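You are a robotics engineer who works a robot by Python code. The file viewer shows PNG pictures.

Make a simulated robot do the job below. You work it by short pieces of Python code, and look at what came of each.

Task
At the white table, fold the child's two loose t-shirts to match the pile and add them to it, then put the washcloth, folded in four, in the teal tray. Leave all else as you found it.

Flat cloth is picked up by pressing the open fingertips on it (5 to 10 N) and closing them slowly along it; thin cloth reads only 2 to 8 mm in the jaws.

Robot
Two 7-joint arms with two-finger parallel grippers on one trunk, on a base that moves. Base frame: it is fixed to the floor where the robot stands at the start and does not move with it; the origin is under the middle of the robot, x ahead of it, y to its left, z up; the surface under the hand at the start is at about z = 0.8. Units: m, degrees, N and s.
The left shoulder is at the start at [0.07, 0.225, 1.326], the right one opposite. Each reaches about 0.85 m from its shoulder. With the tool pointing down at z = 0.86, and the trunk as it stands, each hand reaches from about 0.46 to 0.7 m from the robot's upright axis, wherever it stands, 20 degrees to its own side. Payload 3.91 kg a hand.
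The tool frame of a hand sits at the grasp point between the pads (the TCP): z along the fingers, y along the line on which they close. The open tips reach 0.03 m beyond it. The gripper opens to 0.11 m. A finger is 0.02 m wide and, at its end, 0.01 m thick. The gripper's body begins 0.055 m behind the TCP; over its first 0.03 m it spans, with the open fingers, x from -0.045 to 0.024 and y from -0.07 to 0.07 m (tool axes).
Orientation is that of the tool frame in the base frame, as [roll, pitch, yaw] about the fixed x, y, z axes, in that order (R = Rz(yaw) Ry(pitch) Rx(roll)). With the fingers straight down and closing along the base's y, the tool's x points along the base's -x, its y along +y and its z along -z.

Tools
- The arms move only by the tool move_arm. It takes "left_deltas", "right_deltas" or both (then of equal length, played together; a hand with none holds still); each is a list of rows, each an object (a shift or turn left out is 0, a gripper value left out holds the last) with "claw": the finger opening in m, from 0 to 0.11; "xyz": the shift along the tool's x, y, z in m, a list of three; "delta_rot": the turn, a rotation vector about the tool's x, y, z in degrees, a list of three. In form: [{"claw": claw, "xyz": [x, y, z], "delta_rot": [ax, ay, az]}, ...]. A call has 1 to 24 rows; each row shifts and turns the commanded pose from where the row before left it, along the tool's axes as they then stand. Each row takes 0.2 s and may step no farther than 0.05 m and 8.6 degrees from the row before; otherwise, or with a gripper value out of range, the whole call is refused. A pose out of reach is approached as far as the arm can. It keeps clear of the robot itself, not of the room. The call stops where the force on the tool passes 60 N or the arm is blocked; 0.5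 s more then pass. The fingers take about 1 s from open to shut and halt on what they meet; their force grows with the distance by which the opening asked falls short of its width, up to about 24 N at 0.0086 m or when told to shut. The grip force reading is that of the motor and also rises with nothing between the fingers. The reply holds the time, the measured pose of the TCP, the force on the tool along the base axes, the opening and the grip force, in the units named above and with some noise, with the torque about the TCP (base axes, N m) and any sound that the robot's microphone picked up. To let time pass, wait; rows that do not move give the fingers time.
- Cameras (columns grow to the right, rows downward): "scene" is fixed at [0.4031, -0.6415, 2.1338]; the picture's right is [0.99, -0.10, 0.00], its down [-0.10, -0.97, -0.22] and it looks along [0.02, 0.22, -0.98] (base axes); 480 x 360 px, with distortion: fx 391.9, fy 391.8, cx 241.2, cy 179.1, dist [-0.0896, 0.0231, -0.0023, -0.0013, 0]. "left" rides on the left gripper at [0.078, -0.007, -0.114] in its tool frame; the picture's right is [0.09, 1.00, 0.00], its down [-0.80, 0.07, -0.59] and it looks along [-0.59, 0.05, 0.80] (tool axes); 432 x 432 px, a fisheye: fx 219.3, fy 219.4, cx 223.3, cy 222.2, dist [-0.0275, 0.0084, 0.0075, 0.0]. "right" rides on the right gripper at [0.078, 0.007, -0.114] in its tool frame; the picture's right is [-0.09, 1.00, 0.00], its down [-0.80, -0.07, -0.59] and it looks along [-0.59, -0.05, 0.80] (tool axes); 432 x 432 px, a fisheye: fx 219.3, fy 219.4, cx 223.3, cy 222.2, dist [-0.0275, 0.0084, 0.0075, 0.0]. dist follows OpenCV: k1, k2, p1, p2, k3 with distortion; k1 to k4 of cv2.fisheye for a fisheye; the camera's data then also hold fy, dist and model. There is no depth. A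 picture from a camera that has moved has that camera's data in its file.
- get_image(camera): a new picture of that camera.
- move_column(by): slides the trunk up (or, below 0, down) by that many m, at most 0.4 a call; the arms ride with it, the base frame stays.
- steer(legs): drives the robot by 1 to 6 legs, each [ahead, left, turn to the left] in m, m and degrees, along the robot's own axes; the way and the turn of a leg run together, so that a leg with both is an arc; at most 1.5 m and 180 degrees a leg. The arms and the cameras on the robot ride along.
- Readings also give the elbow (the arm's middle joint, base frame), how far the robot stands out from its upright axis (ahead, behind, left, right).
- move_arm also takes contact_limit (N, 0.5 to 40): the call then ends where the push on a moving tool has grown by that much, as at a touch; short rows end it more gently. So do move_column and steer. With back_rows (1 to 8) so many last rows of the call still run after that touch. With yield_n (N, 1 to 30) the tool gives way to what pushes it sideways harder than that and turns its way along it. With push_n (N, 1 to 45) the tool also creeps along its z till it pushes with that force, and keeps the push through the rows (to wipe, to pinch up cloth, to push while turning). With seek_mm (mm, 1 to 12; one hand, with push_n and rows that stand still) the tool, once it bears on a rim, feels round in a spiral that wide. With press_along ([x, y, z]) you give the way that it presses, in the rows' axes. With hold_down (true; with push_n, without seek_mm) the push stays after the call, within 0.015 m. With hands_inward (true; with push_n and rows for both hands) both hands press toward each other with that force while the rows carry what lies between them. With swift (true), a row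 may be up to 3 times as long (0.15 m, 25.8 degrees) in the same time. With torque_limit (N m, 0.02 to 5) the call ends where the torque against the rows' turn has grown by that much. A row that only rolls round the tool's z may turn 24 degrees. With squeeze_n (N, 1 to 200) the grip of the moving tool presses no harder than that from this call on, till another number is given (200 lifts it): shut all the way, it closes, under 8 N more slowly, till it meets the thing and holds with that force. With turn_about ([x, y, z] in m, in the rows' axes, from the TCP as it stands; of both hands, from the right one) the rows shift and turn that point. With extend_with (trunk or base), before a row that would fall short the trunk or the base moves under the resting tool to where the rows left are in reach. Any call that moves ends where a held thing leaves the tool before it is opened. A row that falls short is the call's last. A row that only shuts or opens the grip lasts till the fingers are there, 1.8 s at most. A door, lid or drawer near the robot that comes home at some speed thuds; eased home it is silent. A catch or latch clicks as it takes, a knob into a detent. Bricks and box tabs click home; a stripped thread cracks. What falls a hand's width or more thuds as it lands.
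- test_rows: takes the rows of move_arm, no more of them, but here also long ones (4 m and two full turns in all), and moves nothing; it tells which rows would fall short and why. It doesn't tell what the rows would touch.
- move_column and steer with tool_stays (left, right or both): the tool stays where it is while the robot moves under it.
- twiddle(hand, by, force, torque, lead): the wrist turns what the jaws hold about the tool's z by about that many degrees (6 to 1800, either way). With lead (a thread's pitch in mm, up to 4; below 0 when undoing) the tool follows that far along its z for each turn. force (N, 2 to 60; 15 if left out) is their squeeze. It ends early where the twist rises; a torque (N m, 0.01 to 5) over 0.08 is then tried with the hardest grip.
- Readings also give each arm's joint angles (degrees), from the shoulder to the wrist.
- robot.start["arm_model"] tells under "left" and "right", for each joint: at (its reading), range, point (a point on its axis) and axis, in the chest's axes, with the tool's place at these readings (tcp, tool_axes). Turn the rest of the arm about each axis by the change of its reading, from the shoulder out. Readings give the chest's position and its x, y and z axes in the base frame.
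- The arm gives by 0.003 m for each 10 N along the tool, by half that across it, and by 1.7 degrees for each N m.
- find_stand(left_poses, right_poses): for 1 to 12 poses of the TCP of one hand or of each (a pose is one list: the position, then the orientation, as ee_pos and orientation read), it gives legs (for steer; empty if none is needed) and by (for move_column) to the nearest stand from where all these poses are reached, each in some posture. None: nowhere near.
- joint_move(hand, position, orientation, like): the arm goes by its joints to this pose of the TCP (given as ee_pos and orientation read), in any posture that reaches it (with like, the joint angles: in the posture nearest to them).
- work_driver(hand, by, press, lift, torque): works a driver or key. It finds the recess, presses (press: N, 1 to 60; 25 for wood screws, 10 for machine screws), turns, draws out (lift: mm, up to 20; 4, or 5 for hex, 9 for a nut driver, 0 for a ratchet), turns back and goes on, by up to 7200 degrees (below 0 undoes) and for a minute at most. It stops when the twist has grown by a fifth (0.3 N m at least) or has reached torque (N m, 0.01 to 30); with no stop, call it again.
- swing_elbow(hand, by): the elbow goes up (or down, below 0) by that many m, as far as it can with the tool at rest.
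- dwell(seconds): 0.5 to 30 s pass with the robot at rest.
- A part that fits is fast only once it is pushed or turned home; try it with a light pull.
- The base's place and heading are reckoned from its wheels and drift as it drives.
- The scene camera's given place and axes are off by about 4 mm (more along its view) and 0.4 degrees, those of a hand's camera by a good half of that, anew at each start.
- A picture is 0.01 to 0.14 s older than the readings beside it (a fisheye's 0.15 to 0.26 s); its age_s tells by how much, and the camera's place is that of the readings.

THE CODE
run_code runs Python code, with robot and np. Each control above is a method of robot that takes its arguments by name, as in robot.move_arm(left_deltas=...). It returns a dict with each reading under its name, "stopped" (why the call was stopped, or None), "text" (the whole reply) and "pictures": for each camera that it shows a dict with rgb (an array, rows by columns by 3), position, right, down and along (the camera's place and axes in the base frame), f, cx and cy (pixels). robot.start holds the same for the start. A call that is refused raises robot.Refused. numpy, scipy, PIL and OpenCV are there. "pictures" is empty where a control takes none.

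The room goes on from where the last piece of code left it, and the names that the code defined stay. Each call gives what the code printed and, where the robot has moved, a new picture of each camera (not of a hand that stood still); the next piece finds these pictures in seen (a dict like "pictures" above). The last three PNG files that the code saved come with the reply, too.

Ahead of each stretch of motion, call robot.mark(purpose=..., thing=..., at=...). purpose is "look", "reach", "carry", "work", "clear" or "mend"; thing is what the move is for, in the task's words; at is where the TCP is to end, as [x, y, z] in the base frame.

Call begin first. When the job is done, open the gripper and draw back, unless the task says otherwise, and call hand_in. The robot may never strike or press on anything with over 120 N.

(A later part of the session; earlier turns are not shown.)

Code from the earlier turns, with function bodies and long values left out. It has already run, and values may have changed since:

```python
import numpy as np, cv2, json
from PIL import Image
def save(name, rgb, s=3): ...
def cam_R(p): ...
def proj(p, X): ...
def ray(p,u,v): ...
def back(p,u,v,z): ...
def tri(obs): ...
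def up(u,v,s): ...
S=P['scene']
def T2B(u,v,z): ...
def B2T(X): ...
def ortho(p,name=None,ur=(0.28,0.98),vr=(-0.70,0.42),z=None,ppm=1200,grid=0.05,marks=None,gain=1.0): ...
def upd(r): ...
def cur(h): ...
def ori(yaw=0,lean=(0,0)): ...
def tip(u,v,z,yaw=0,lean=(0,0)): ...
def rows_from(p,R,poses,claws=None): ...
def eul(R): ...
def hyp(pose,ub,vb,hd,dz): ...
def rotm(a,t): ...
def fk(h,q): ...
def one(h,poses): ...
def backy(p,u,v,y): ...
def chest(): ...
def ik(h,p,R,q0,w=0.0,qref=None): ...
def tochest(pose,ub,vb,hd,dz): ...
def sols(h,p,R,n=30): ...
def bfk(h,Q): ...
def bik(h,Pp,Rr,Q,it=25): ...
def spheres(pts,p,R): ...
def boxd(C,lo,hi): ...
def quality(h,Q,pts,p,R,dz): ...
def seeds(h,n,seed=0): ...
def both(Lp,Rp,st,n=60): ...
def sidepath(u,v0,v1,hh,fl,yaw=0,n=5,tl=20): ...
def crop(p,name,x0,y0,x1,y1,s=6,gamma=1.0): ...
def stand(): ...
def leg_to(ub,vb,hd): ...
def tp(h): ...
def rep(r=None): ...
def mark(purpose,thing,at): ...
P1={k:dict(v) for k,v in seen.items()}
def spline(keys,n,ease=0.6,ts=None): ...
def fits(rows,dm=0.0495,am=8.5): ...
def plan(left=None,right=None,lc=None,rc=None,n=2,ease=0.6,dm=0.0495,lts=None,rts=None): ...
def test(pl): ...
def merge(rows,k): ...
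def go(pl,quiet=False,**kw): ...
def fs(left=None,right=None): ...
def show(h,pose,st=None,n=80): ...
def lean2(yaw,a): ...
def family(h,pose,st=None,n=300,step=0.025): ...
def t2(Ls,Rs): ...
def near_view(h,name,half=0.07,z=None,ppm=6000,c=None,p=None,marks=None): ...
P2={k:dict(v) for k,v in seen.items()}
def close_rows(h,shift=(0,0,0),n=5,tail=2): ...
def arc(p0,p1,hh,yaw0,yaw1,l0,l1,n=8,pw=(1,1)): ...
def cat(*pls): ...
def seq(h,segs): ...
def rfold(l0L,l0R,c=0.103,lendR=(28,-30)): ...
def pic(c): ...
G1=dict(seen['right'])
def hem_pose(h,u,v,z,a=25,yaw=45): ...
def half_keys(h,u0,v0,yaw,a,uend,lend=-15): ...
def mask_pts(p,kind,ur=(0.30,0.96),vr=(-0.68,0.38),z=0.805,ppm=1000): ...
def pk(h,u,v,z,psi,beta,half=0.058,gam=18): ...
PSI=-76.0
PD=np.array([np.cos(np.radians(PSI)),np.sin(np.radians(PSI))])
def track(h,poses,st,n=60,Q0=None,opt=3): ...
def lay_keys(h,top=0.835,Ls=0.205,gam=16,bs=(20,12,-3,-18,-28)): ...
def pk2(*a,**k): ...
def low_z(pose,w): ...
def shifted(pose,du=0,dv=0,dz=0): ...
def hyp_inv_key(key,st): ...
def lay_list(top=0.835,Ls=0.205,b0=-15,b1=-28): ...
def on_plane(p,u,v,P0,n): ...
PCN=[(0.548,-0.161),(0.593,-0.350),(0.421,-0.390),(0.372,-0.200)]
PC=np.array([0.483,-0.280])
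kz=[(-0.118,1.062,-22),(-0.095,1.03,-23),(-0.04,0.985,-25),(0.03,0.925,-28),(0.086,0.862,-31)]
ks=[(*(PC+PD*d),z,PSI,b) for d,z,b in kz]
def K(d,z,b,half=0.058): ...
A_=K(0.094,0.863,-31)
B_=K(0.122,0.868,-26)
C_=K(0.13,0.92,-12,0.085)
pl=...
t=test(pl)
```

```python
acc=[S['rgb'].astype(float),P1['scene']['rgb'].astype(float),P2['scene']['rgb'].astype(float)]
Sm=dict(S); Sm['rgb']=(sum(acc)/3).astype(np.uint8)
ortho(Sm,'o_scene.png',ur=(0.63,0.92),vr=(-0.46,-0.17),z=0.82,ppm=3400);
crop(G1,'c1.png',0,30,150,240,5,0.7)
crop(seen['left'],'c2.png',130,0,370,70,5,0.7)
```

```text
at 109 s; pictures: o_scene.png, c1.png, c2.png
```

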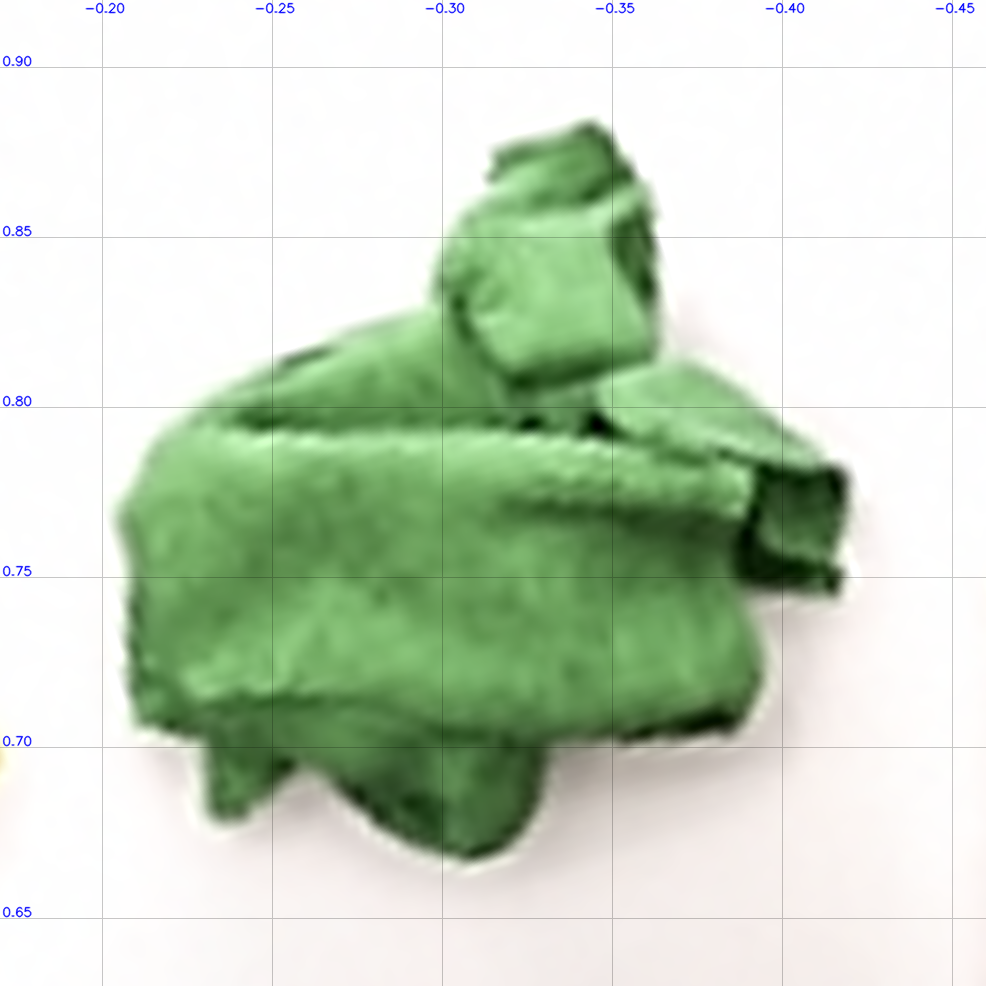

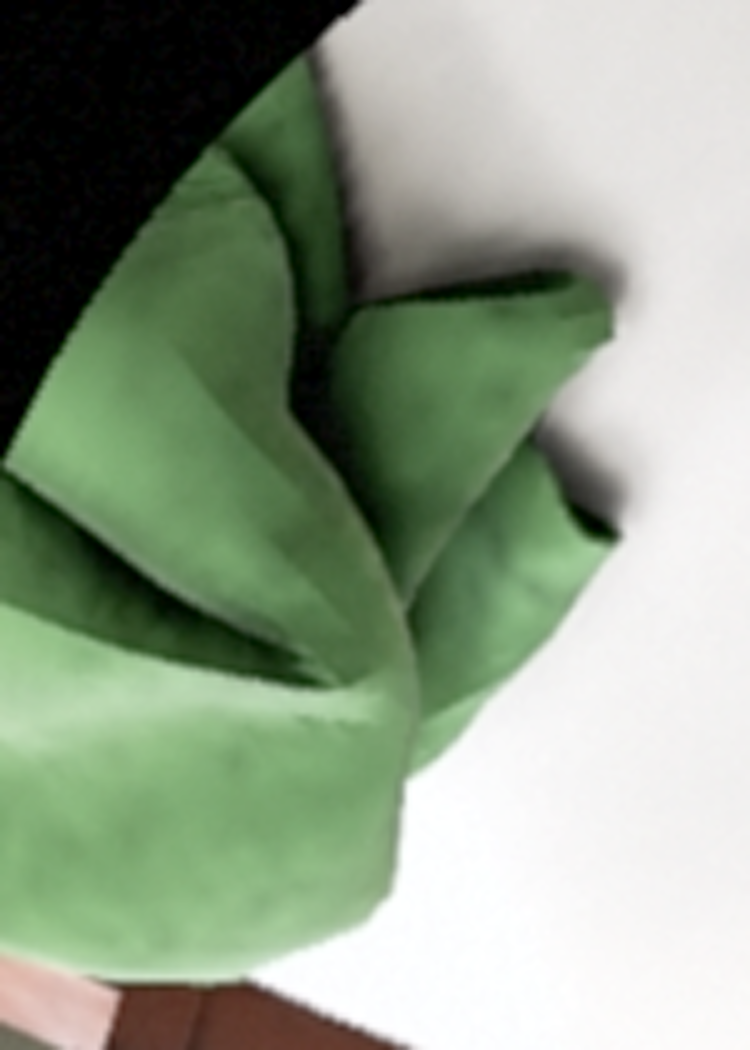

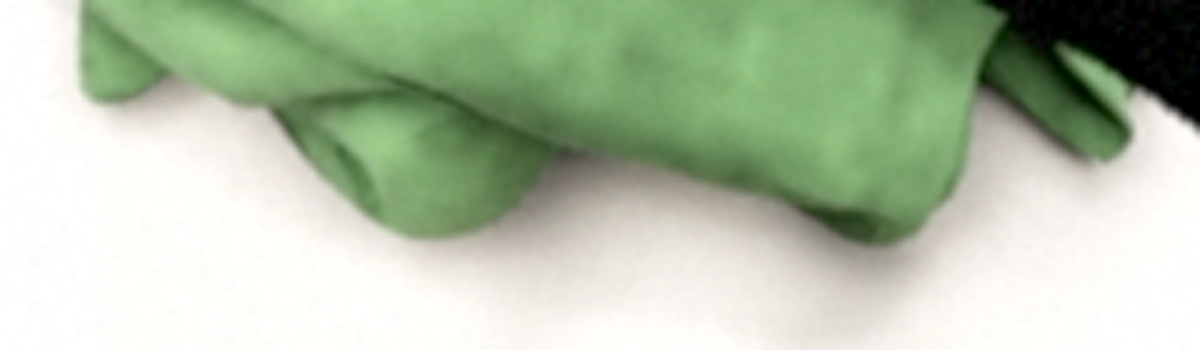

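```python
def view_pose(target,yaw,height,lean=(0,0),off=6):
    """tip pose whose camera sees target 'off' degrees in front of the tool's axis, from that height over it"""
    R=ori(yaw,lean); d=R@np.array([-np.sin(np.radians(off)),0,np.cos(np.radians(off))])
    cam=T2B(*target)-d*height/abs(d[2])
    return cam-R@np.array([0.078,0,-0.114]),R
vp=view_pose((0.77,-0.315,0.83),-135,0.235,(8,-8),8)
print(B2T(vp[0]+0.03*vp[1][:,2]))
pl=plan([vp],None,0.10,n=7); t=test(pl); print(t)
if 'every' in t[1]:
    mark('reach','green t-shirt',vp[0]); r=go(pl)
    G2=pic('left'); crop(G2,'c1.png',70,0,370,250,4,0.9)
    ortho(G2,'o_left.png',ur=(0.63,0.92),vr=(-0.46,-0.17),z=0.83,ppm=3400);
```

```text
[ 0.72539254 -0.33306822  0.92379824]
(7, 'every row is in reach')
NOTE ["left joints allow a turn about the tool's z of: [230.0, -140.0]"]
left tip [ 0.7253 -0.3336  0.9233] w 0.0999 gf 0.1 F [-0.4, 0.9, -0.4] q [96.9, 45.5, -121.5, 91.2, -55.1, -3.9, 45.8]
right tip [ 0.4325 -0.4255  0.92  ] w 0.0403 gf 0.0 F [-0.8, 0.7, -0.7] q [82.8, 34.1, -106.7, 106.4, -51.1, -3.3, 101.0]
stand [ 1.50e-01 -1.28e-01 -4.54e+01 -1.00e-03] t 112.0
at 112 s; pictures: scene, left, c1.png, o_left.png
```

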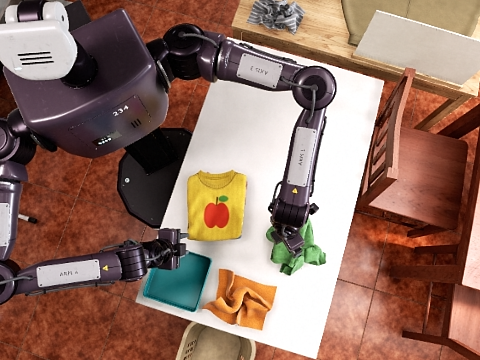

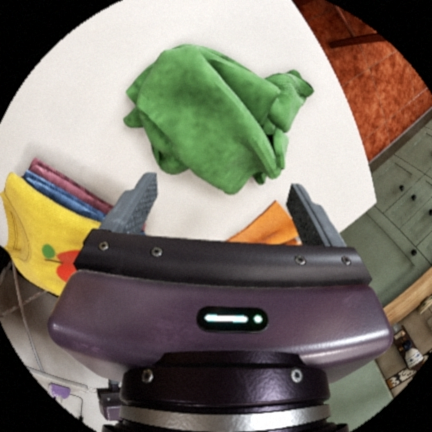

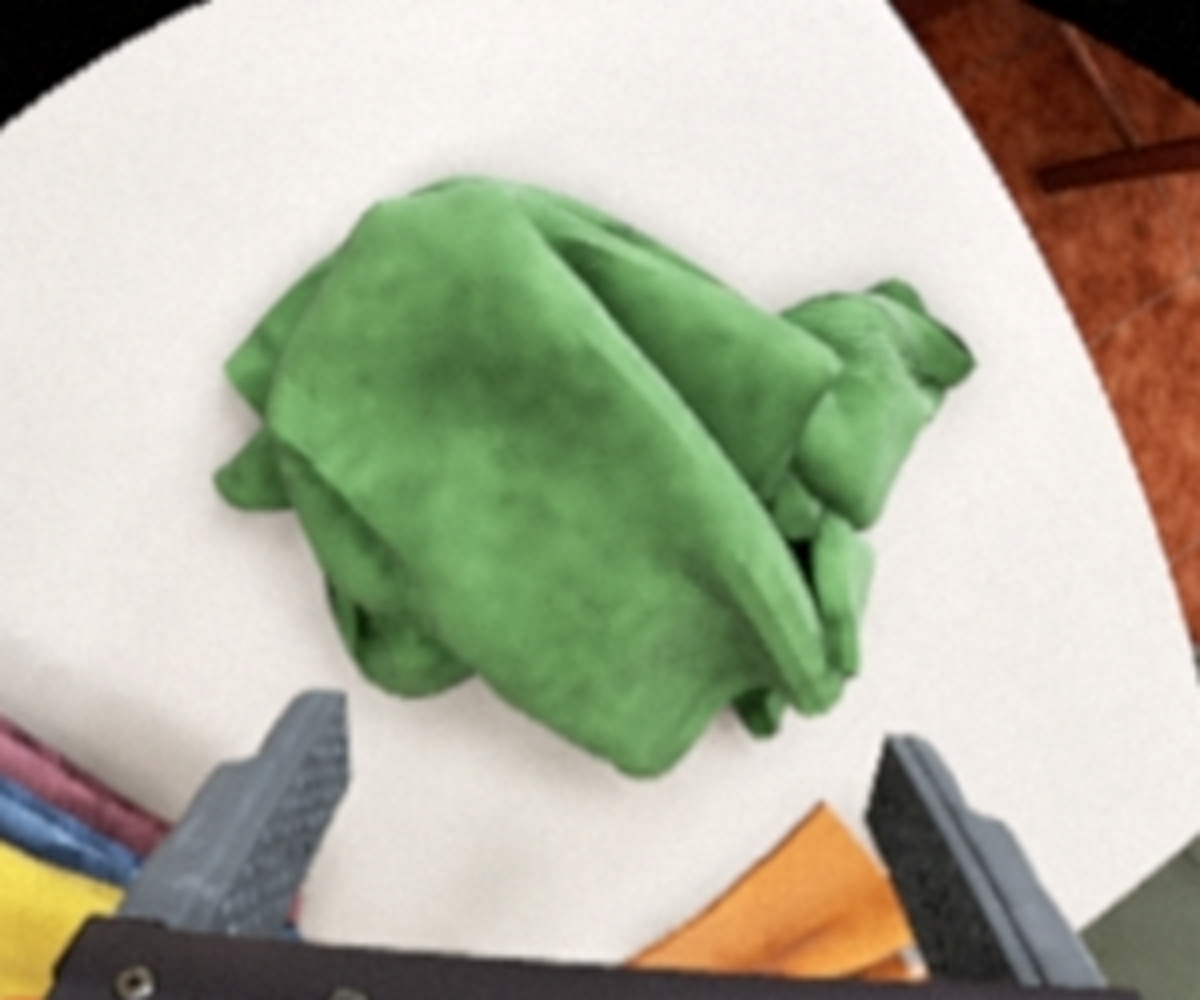

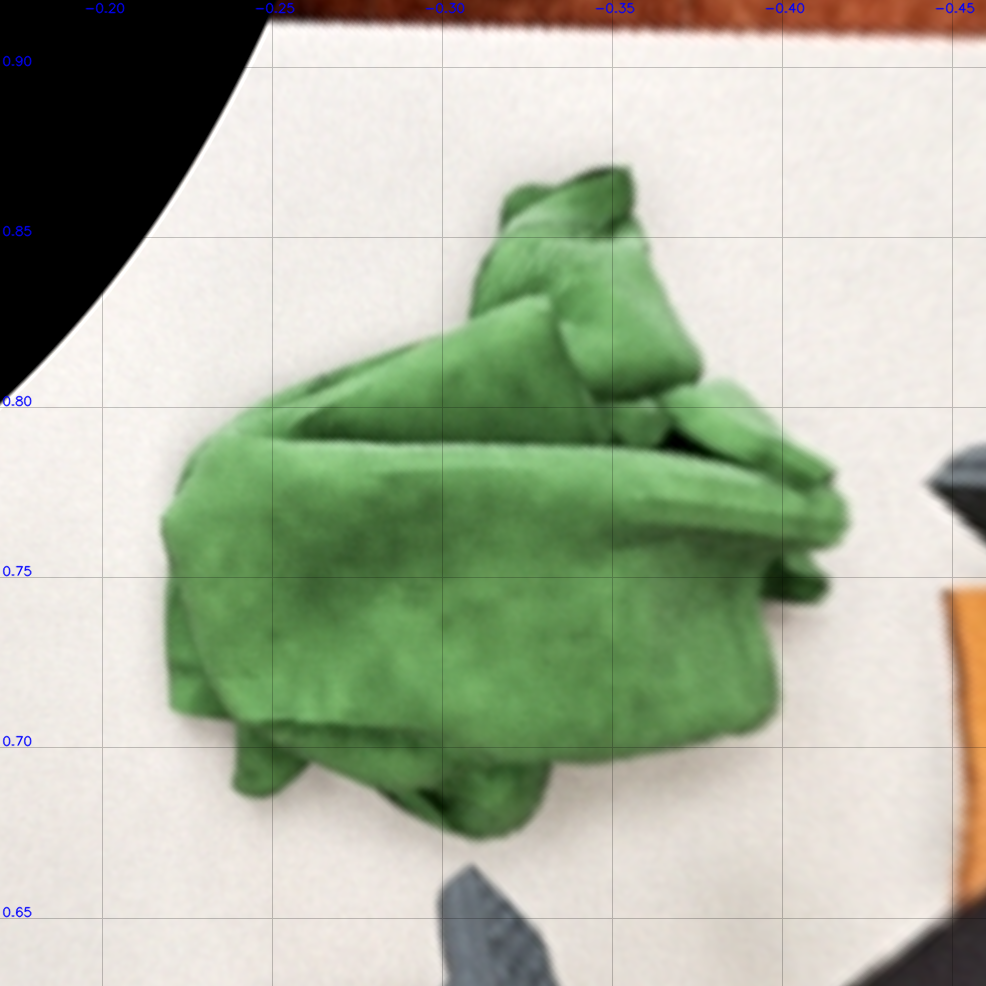

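```python
def avg(c,n=8):
    ps=[pic(c) for _ in range(n)]; p=dict(ps[-1]); p['f32']=np.mean([q['rgb'].astype(np.float32) for q in ps],0); p['rgb']=np.clip(p['f32']+.5,0,255).astype(np.uint8); return p
def enh(p,name,x0,y0,x1,y1,s=6,k=5,sig=2.5):
    im=p.get('f32',p['rgb'].astype(np.float32))[y0:y1,x0:x1]
    g=np.log(im[...,1]+12); hp=g-cv2.GaussianBlur(g,(0,0),sig)
    out=np.clip(((im/255)**0.75)*255*np.exp(np.clip(k*hp,-0.8,0.5))[...,None],0,255)
    Image.fromarray(np.clip(cv2.resize(out,None,fx=s,fy=s,interpolation=cv2.INTER_CUBIC),0,255).astype(np.uint8)).save(name)
G2=avg('left',10); enh(G2,'c1.png',115,35,325,205,6)
enh(G1,'c2.png',0,30,150,240,5)
```

```text
at 112 s; pictures: c1.png, c2.png
```

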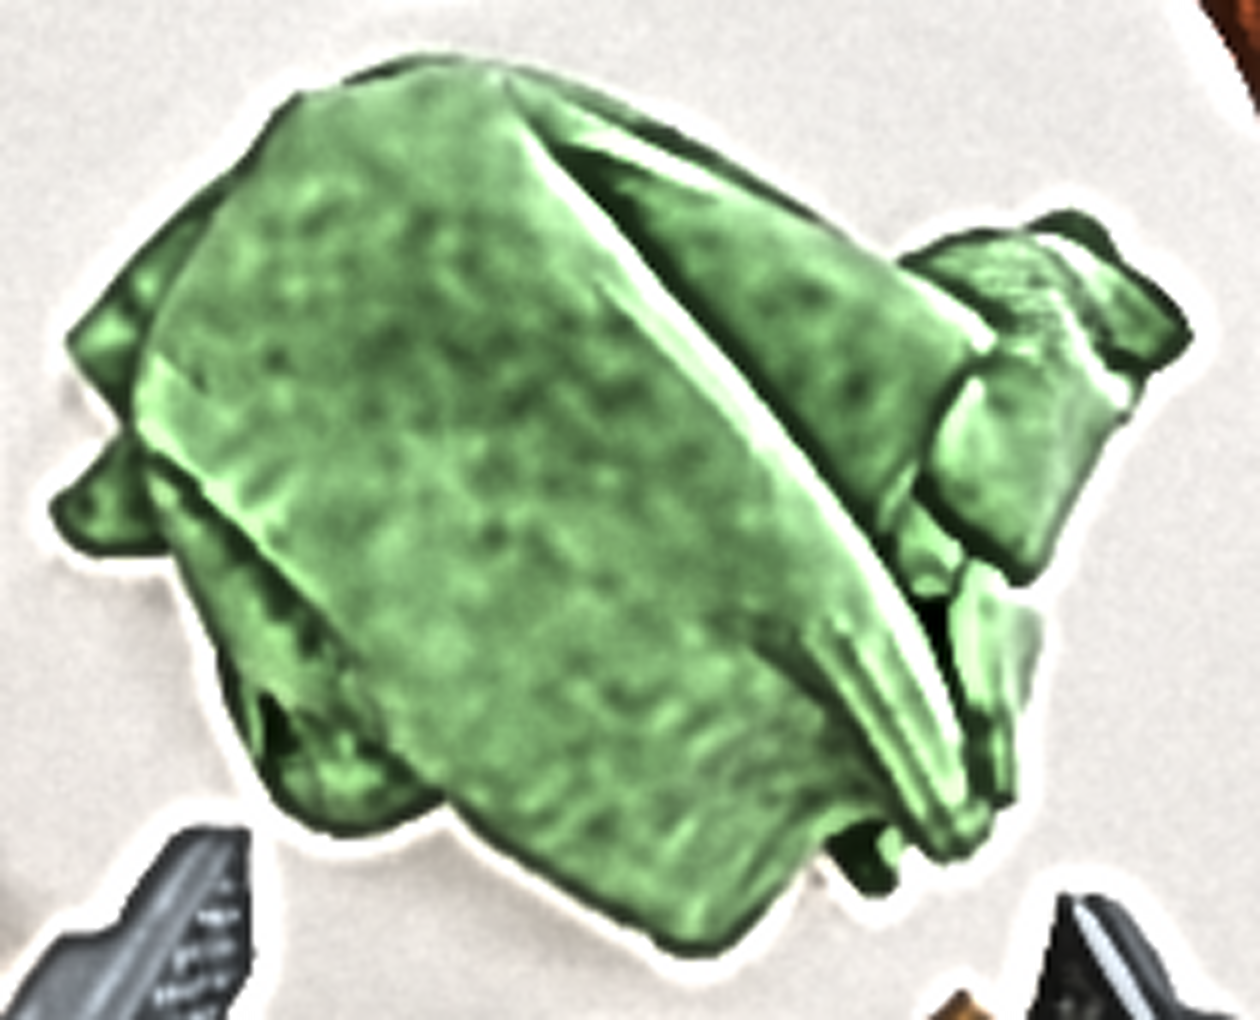

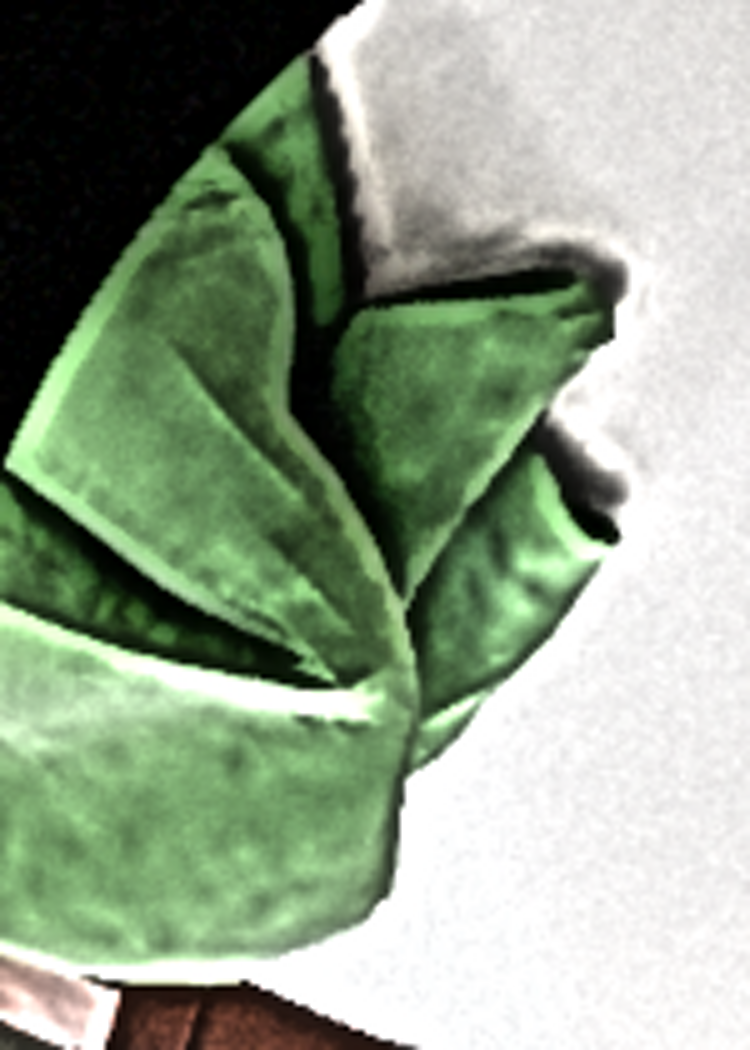

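```python
c=cur('left')
keys=[tip(0.745,-0.365,0.925,-200,(6,-4)),tip(0.770,-0.405,0.895,-270,(4,0))]
pl=plan(keys,None,0.06,n=10,ease=0.2)
# rolls about the tool's z may be faster, but keep to the plain limit
t=test(pl); print(t)
if 'every' in t[1]:
    mark('reach','green t-shirt',keys[-1][0]); r=go(pl)
    G3=avg('left',8); enh(G3,'c1.png',90,70,350,250,5,k=3); crop(G3,'c2.png',90,70,350,250,5,0.7)
```

```text
(18, 'every row is in reach')
NOTE ["left joints allow a turn about the tool's z of: [90.0, -360.0]"]
left tip [ 0.7702 -0.4049  0.8951] w 0.06 gf 0.0 F [0.8, 1.2, 0.2] q [88.9, 18.7, -125.1, 49.6, -60.0, 16.9, -97.6]
right tip [ 0.4321 -0.4259  0.9199] w 0.0403 gf 0.1 F [0.4, 0.4, -1.5] q [82.7, 34.1, -106.8, 106.4, -51.0, -3.5, 101.0]
stand [  0.15   -0.128 -45.4     0.   ] t 116.5
at 117 s; pictures: scene, left, c1.png, c2.png
```

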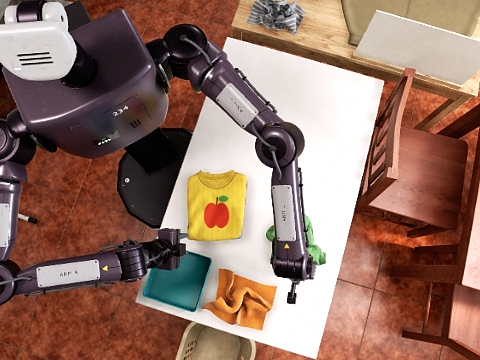

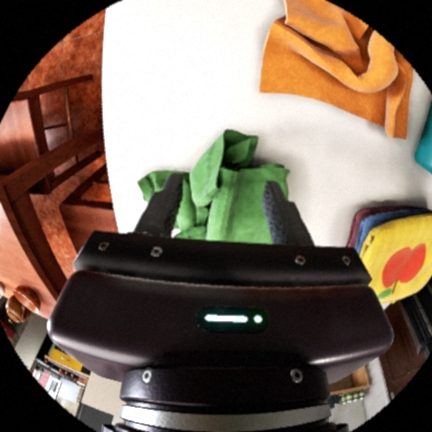

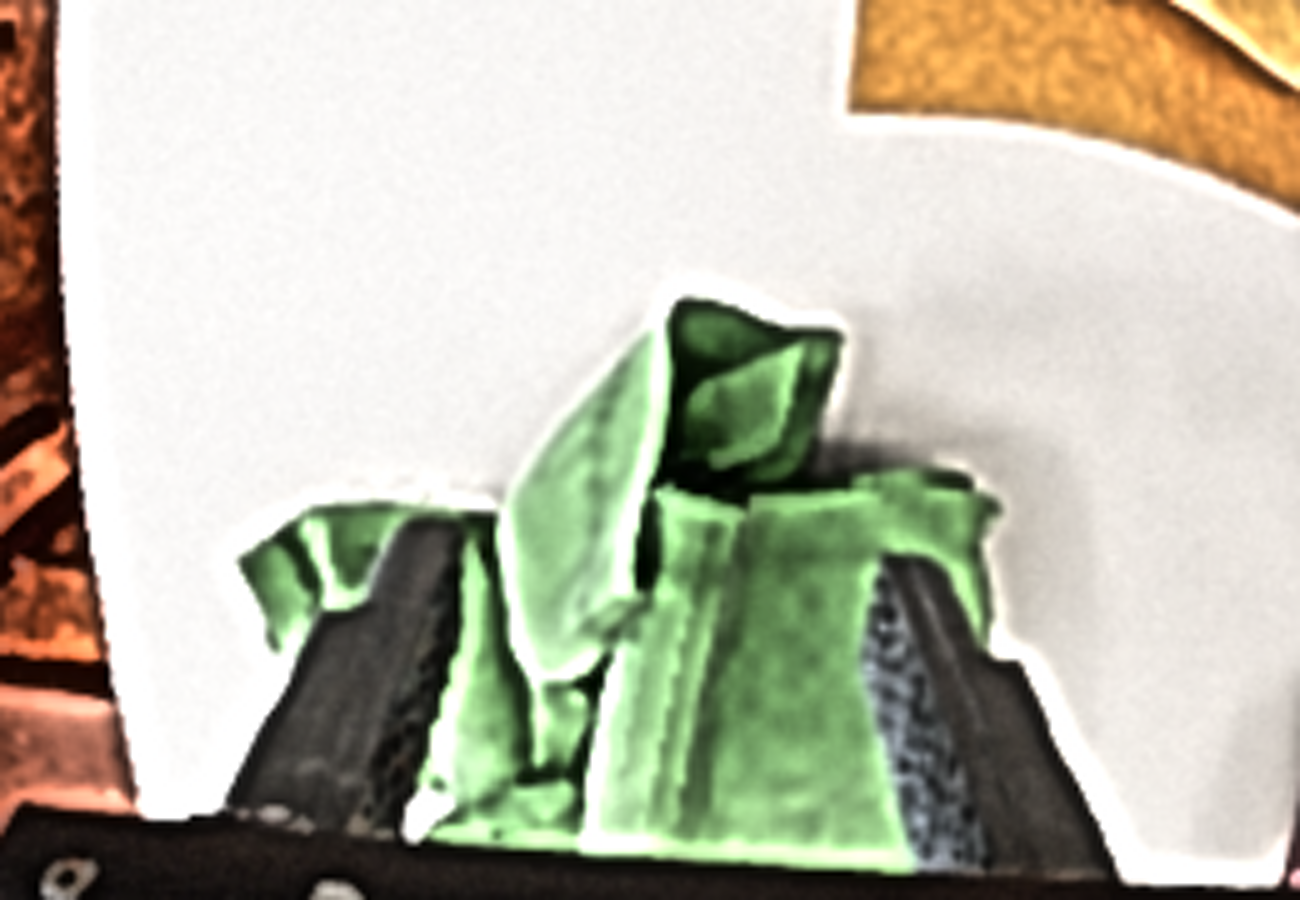

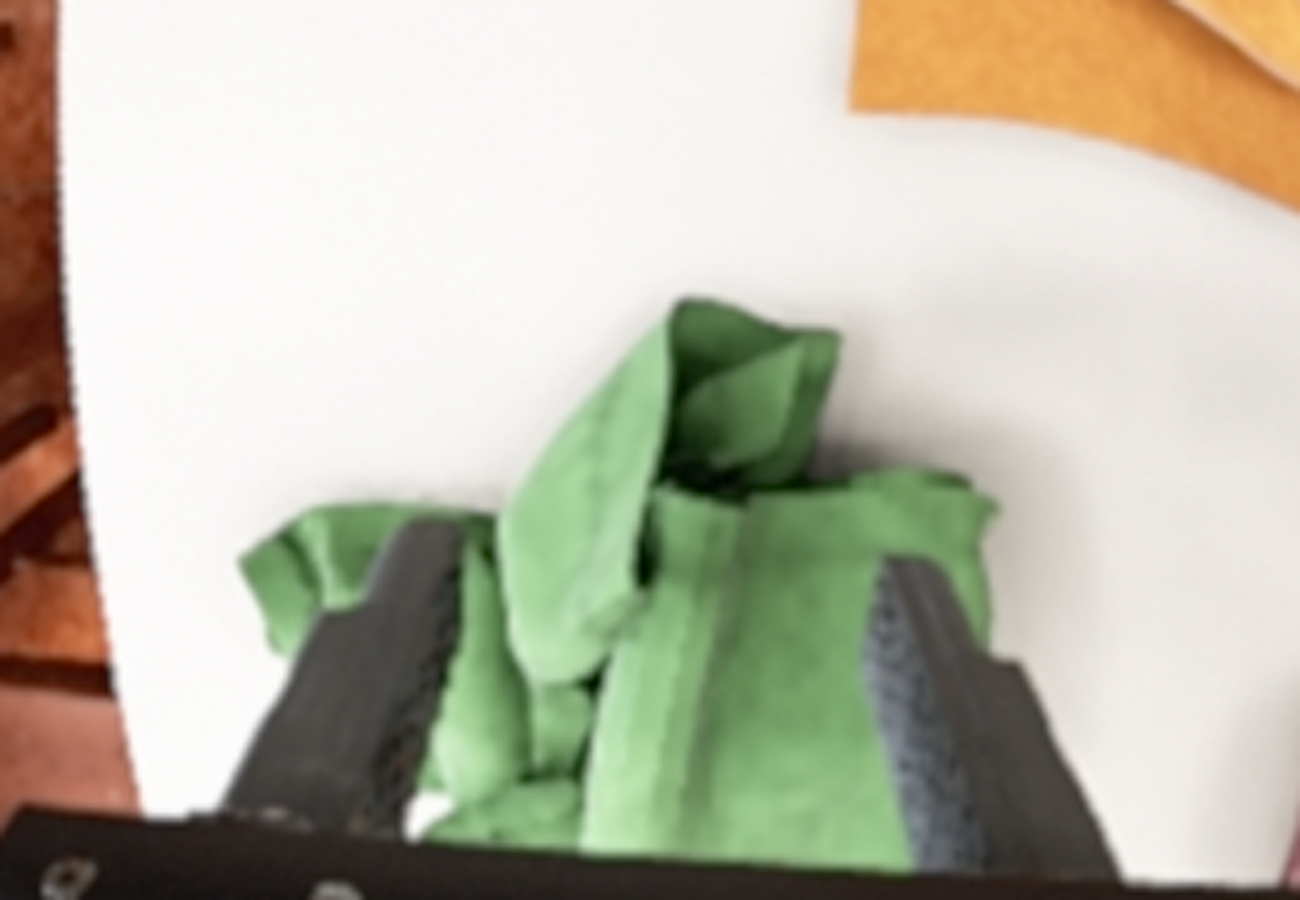

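```python
for nm,a,b in (('corner',(230,169.5),(274.2,176.5)),('far edge',(221.5,167.5),(280,171)),('near edge',(239,171),(269,176)),('neighbour top',(205,200),(276,130)),('neighbour tip',(226,130),(282,168))):
    X,e=tri([(G3,*a),(G2,*b)]); print(nm,B2T(X).round(4),np.round(e,4))
```

```text
corner [ 0.7649 -0.4031  0.8489] [0.0011 0.0011]
far edge [ 0.7739 -0.4034  0.8471] [0.0003 0.0003]
near edge [ 0.7584 -0.4008  0.8448] [0.001 0.001]
neighbour top [ 0.7938 -0.3611  0.8407] [0.005 0.005]
neighbour tip [ 0.7787 -0.4307  0.8054] [0.0035 0.0035]
at 117 s; pictures: none, as the robot has not moved
```

```python
k1=tip(0.7635,-0.394,0.865,-270,(2,0)); k2=tip(0.7635,-0.392,0.833,-270,(2,0))
mark('reach','green t-shirt',k2[0])
pl={'left_deltas':seq('left',[([k1],4,0.026,0.3),([k2],3,0.026,0.5)])}
go(pl,quiet=True)
r=go({'left_deltas':[{'claw':0.0}]})
k3=tip(0.755,-0.375,0.93,-270,(4,0))
mark('carry','green t-shirt',k3[0])
r=go(plan([k3],None,n=5))
crop(pic('left'),'c1.png',90,60,350,250,5,0.7)
```

```text
NOTE ["left joints allow a turn about the tool's z of: [90.0, -360.0]"]
NOTE ["left joints allow a turn about the tool's z of: [90.0, -360.0]"]
left tip [ 0.7637 -0.3924  0.8334] w 0.0023 gf 23.7 F [-0.2, 0.6, 1.1] q [81.0, 16.3, -126.4, 41.7, -55.0, 19.4, -99.4]
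right tip [ 0.4321 -0.4257  0.92  ] w 0.0403 gf 0.1 F [0.3, 0.4, -0.9] q [82.7, 34.1, -106.8, 106.4, -51.0, -3.5, 101.0]
stand [  0.15   -0.128 -45.4     0.   ] t 119.5
NOTE ["left joints allow a turn about the tool's z of: [90.0, -280.0]"]
left tip [ 0.7547 -0.3737  0.9304] w 0.0023 gf 24.5 F [0.1, 0.0, -1.4] q [95.1, 28.8, -122.1, 66.6, -63.5, 11.3, -94.4]
right tip [ 0.4324 -0.4258  0.9198] w 0.0403 gf 0.1 F [0.5, 0.5, -0.4] q [82.7, 34.1, -106.8, 106.3, -51.0, -3.4, 101.0]
stand [  0.15   -0.128 -45.4     0.   ] t 121.1
at 121 s; pictures: scene, left, c1.png
```

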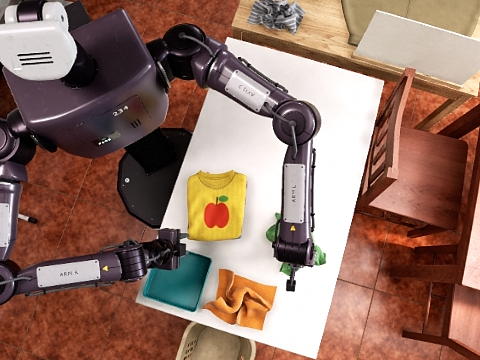

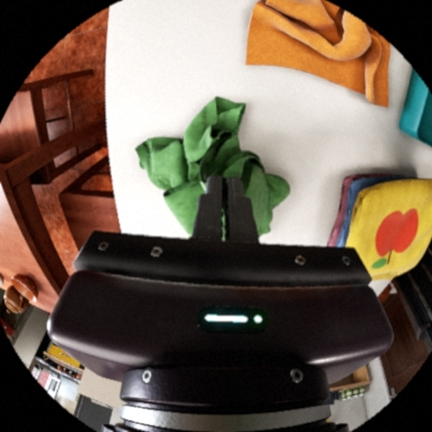

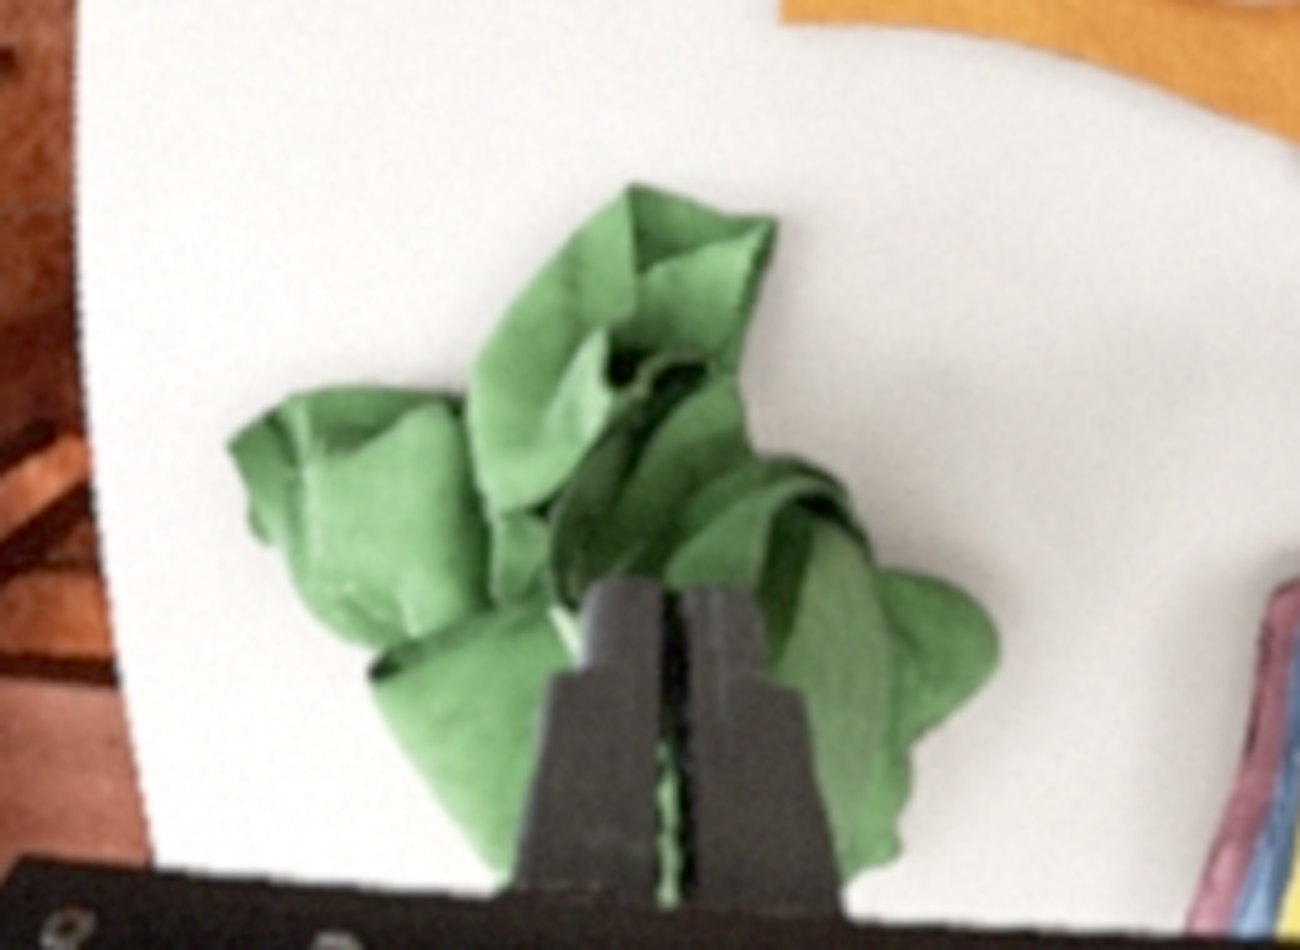

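```python
for keys in ([tip(0.735,-0.335,1.05,-265,(8,-10)),tip(0.715,-0.31,1.19,-255,(15,-25))],
             [tip(0.735,-0.335,1.05,-265,(5,-5)),tip(0.715,-0.31,1.19,-255,(8,-12))]):
    pl=plan(keys,None,n=8); t=test(pl); print(t)
    if 'every' in t[1]:
        mark('carry','green t-shirt',keys[-1][0]); r=go(pl)
        G4=avg('left',5); crop(G4,'c1.png',90,0,350,250,4,0.7)
        break
```

```text
(8, 'every row is in reach')
NOTE ["left joints allow a turn about the tool's z of: [100.0, -240.0]"]
left tip [ 0.7135 -0.3103  1.1895] w 0.0023 gf 24.0 F [0.9, 1.3, -1.0] q [125.1, 68.5, -106.0, 116.7, -75.1, 2.0, -70.5]
right tip [ 0.4329 -0.4257  0.9194] w 0.0403 gf 0.0 F [0.5, 0.2, 0.7] q [82.6, 34.0, -106.8, 106.0, -51.0, -3.3, 100.8]
stand [  0.15   -0.128 -45.4     0.   ] t 124.0
at 125 s; pictures: scene, left, c1.png
```

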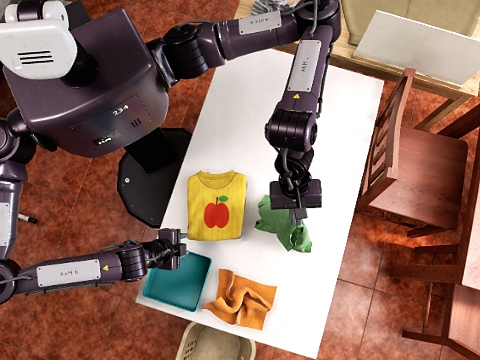

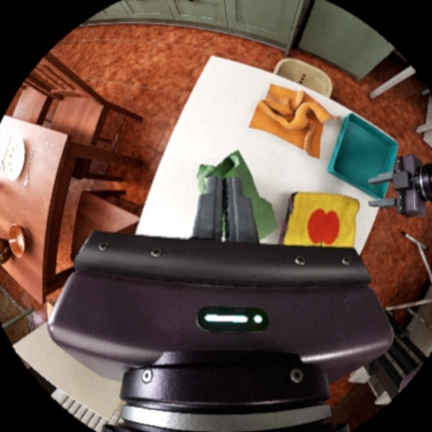

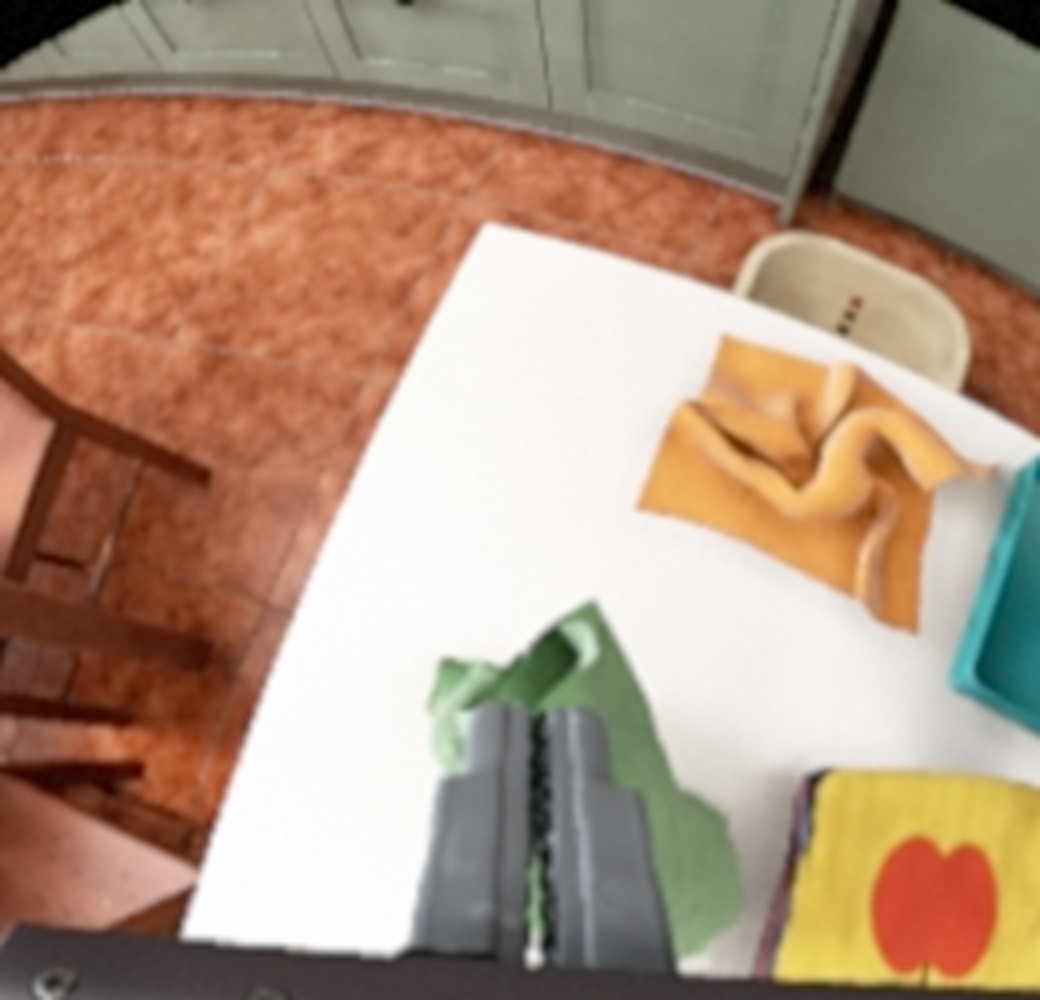

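```python
S4=avg('scene',6); R4=avg('right',4)
crop(S4,'c1.png',240,165,340,265,10,0.8); crop(R4,'c2.png',130,180,330,330,6,0.7); enh(G4,'c3.png',180,130,290,250,9,k=2)
```

```text
at 125 s; pictures: c1.png, c2.png, c3.png
```

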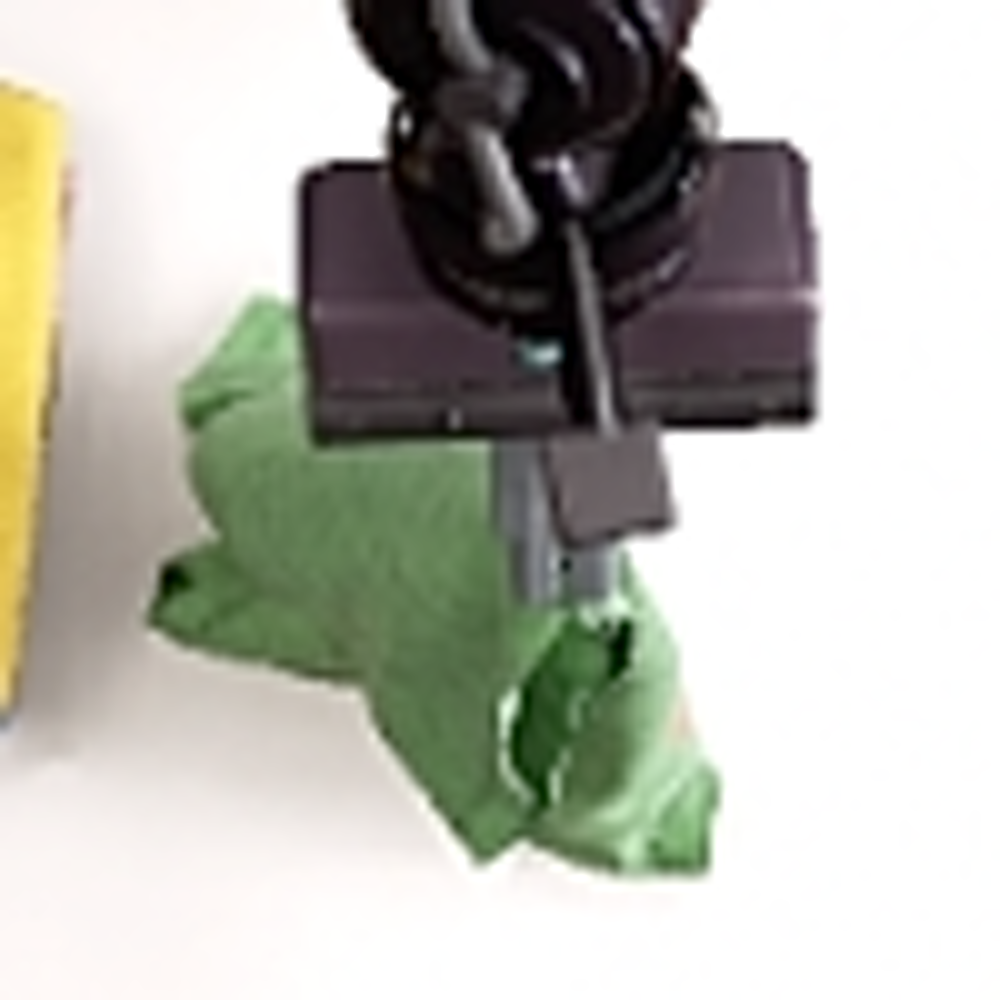

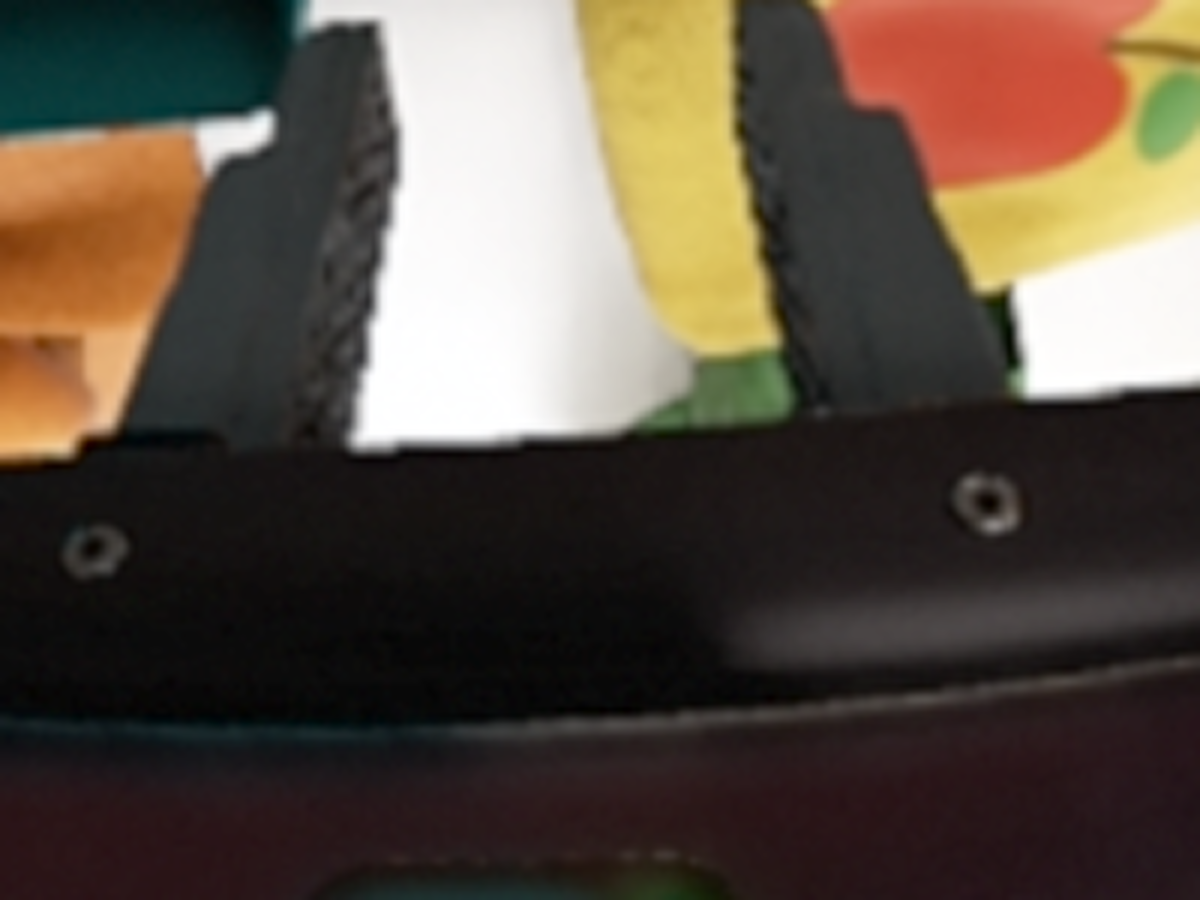

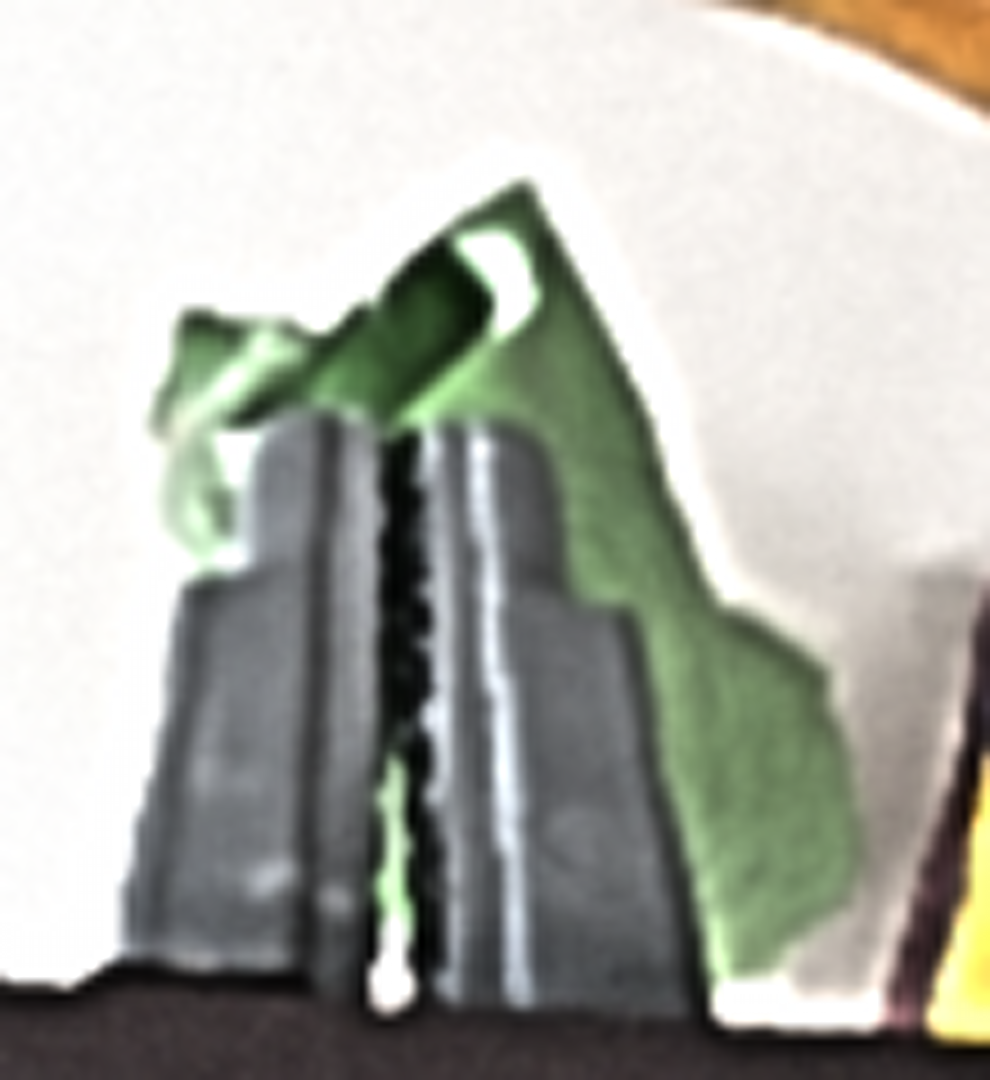

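```python
DR=T2B(0,-0.005,0)   # odometry drift against the scene camera
def sdrift(p): q=dict(p); q['position']=np.array(p['position'])+DR; return q
X,e=tri([(sdrift(S4),287.8,251),(G4,238.2,149.7)]); print(B2T(X),e,np.linalg.norm(B2T(X)-tp('left')))
def redness(p,name,x0,y0,x1,y1,s):
    im=p['f32'][y0:y1,x0:x1]; hsv=cv2.cvtColor((im/255).astype(np.float32),cv2.COLOR_RGB2HSV); hsv[...,1]=np.clip(hsv[...,1]*2.2,0,1)
    o=cv2.cvtColor(hsv,cv2.COLOR_HSV2RGB)*255
    Image.fromarray(np.clip(cv2.resize(o,None,fx=s,fy=s,interpolation=cv2.INTER_CUBIC),0,255).astype(np.uint8)).save(name)
redness(S4,'c1.png',250,185,325,260,13); redness(G4,'c2.png',180,130,290,250,8)
```

```text
[ 0.72829745 -0.36607926  1.05507354] [0.002050242939176777, 0.002050242939176901] 0.14632532310930904
at 125 s; pictures: c1.png, c2.png
```

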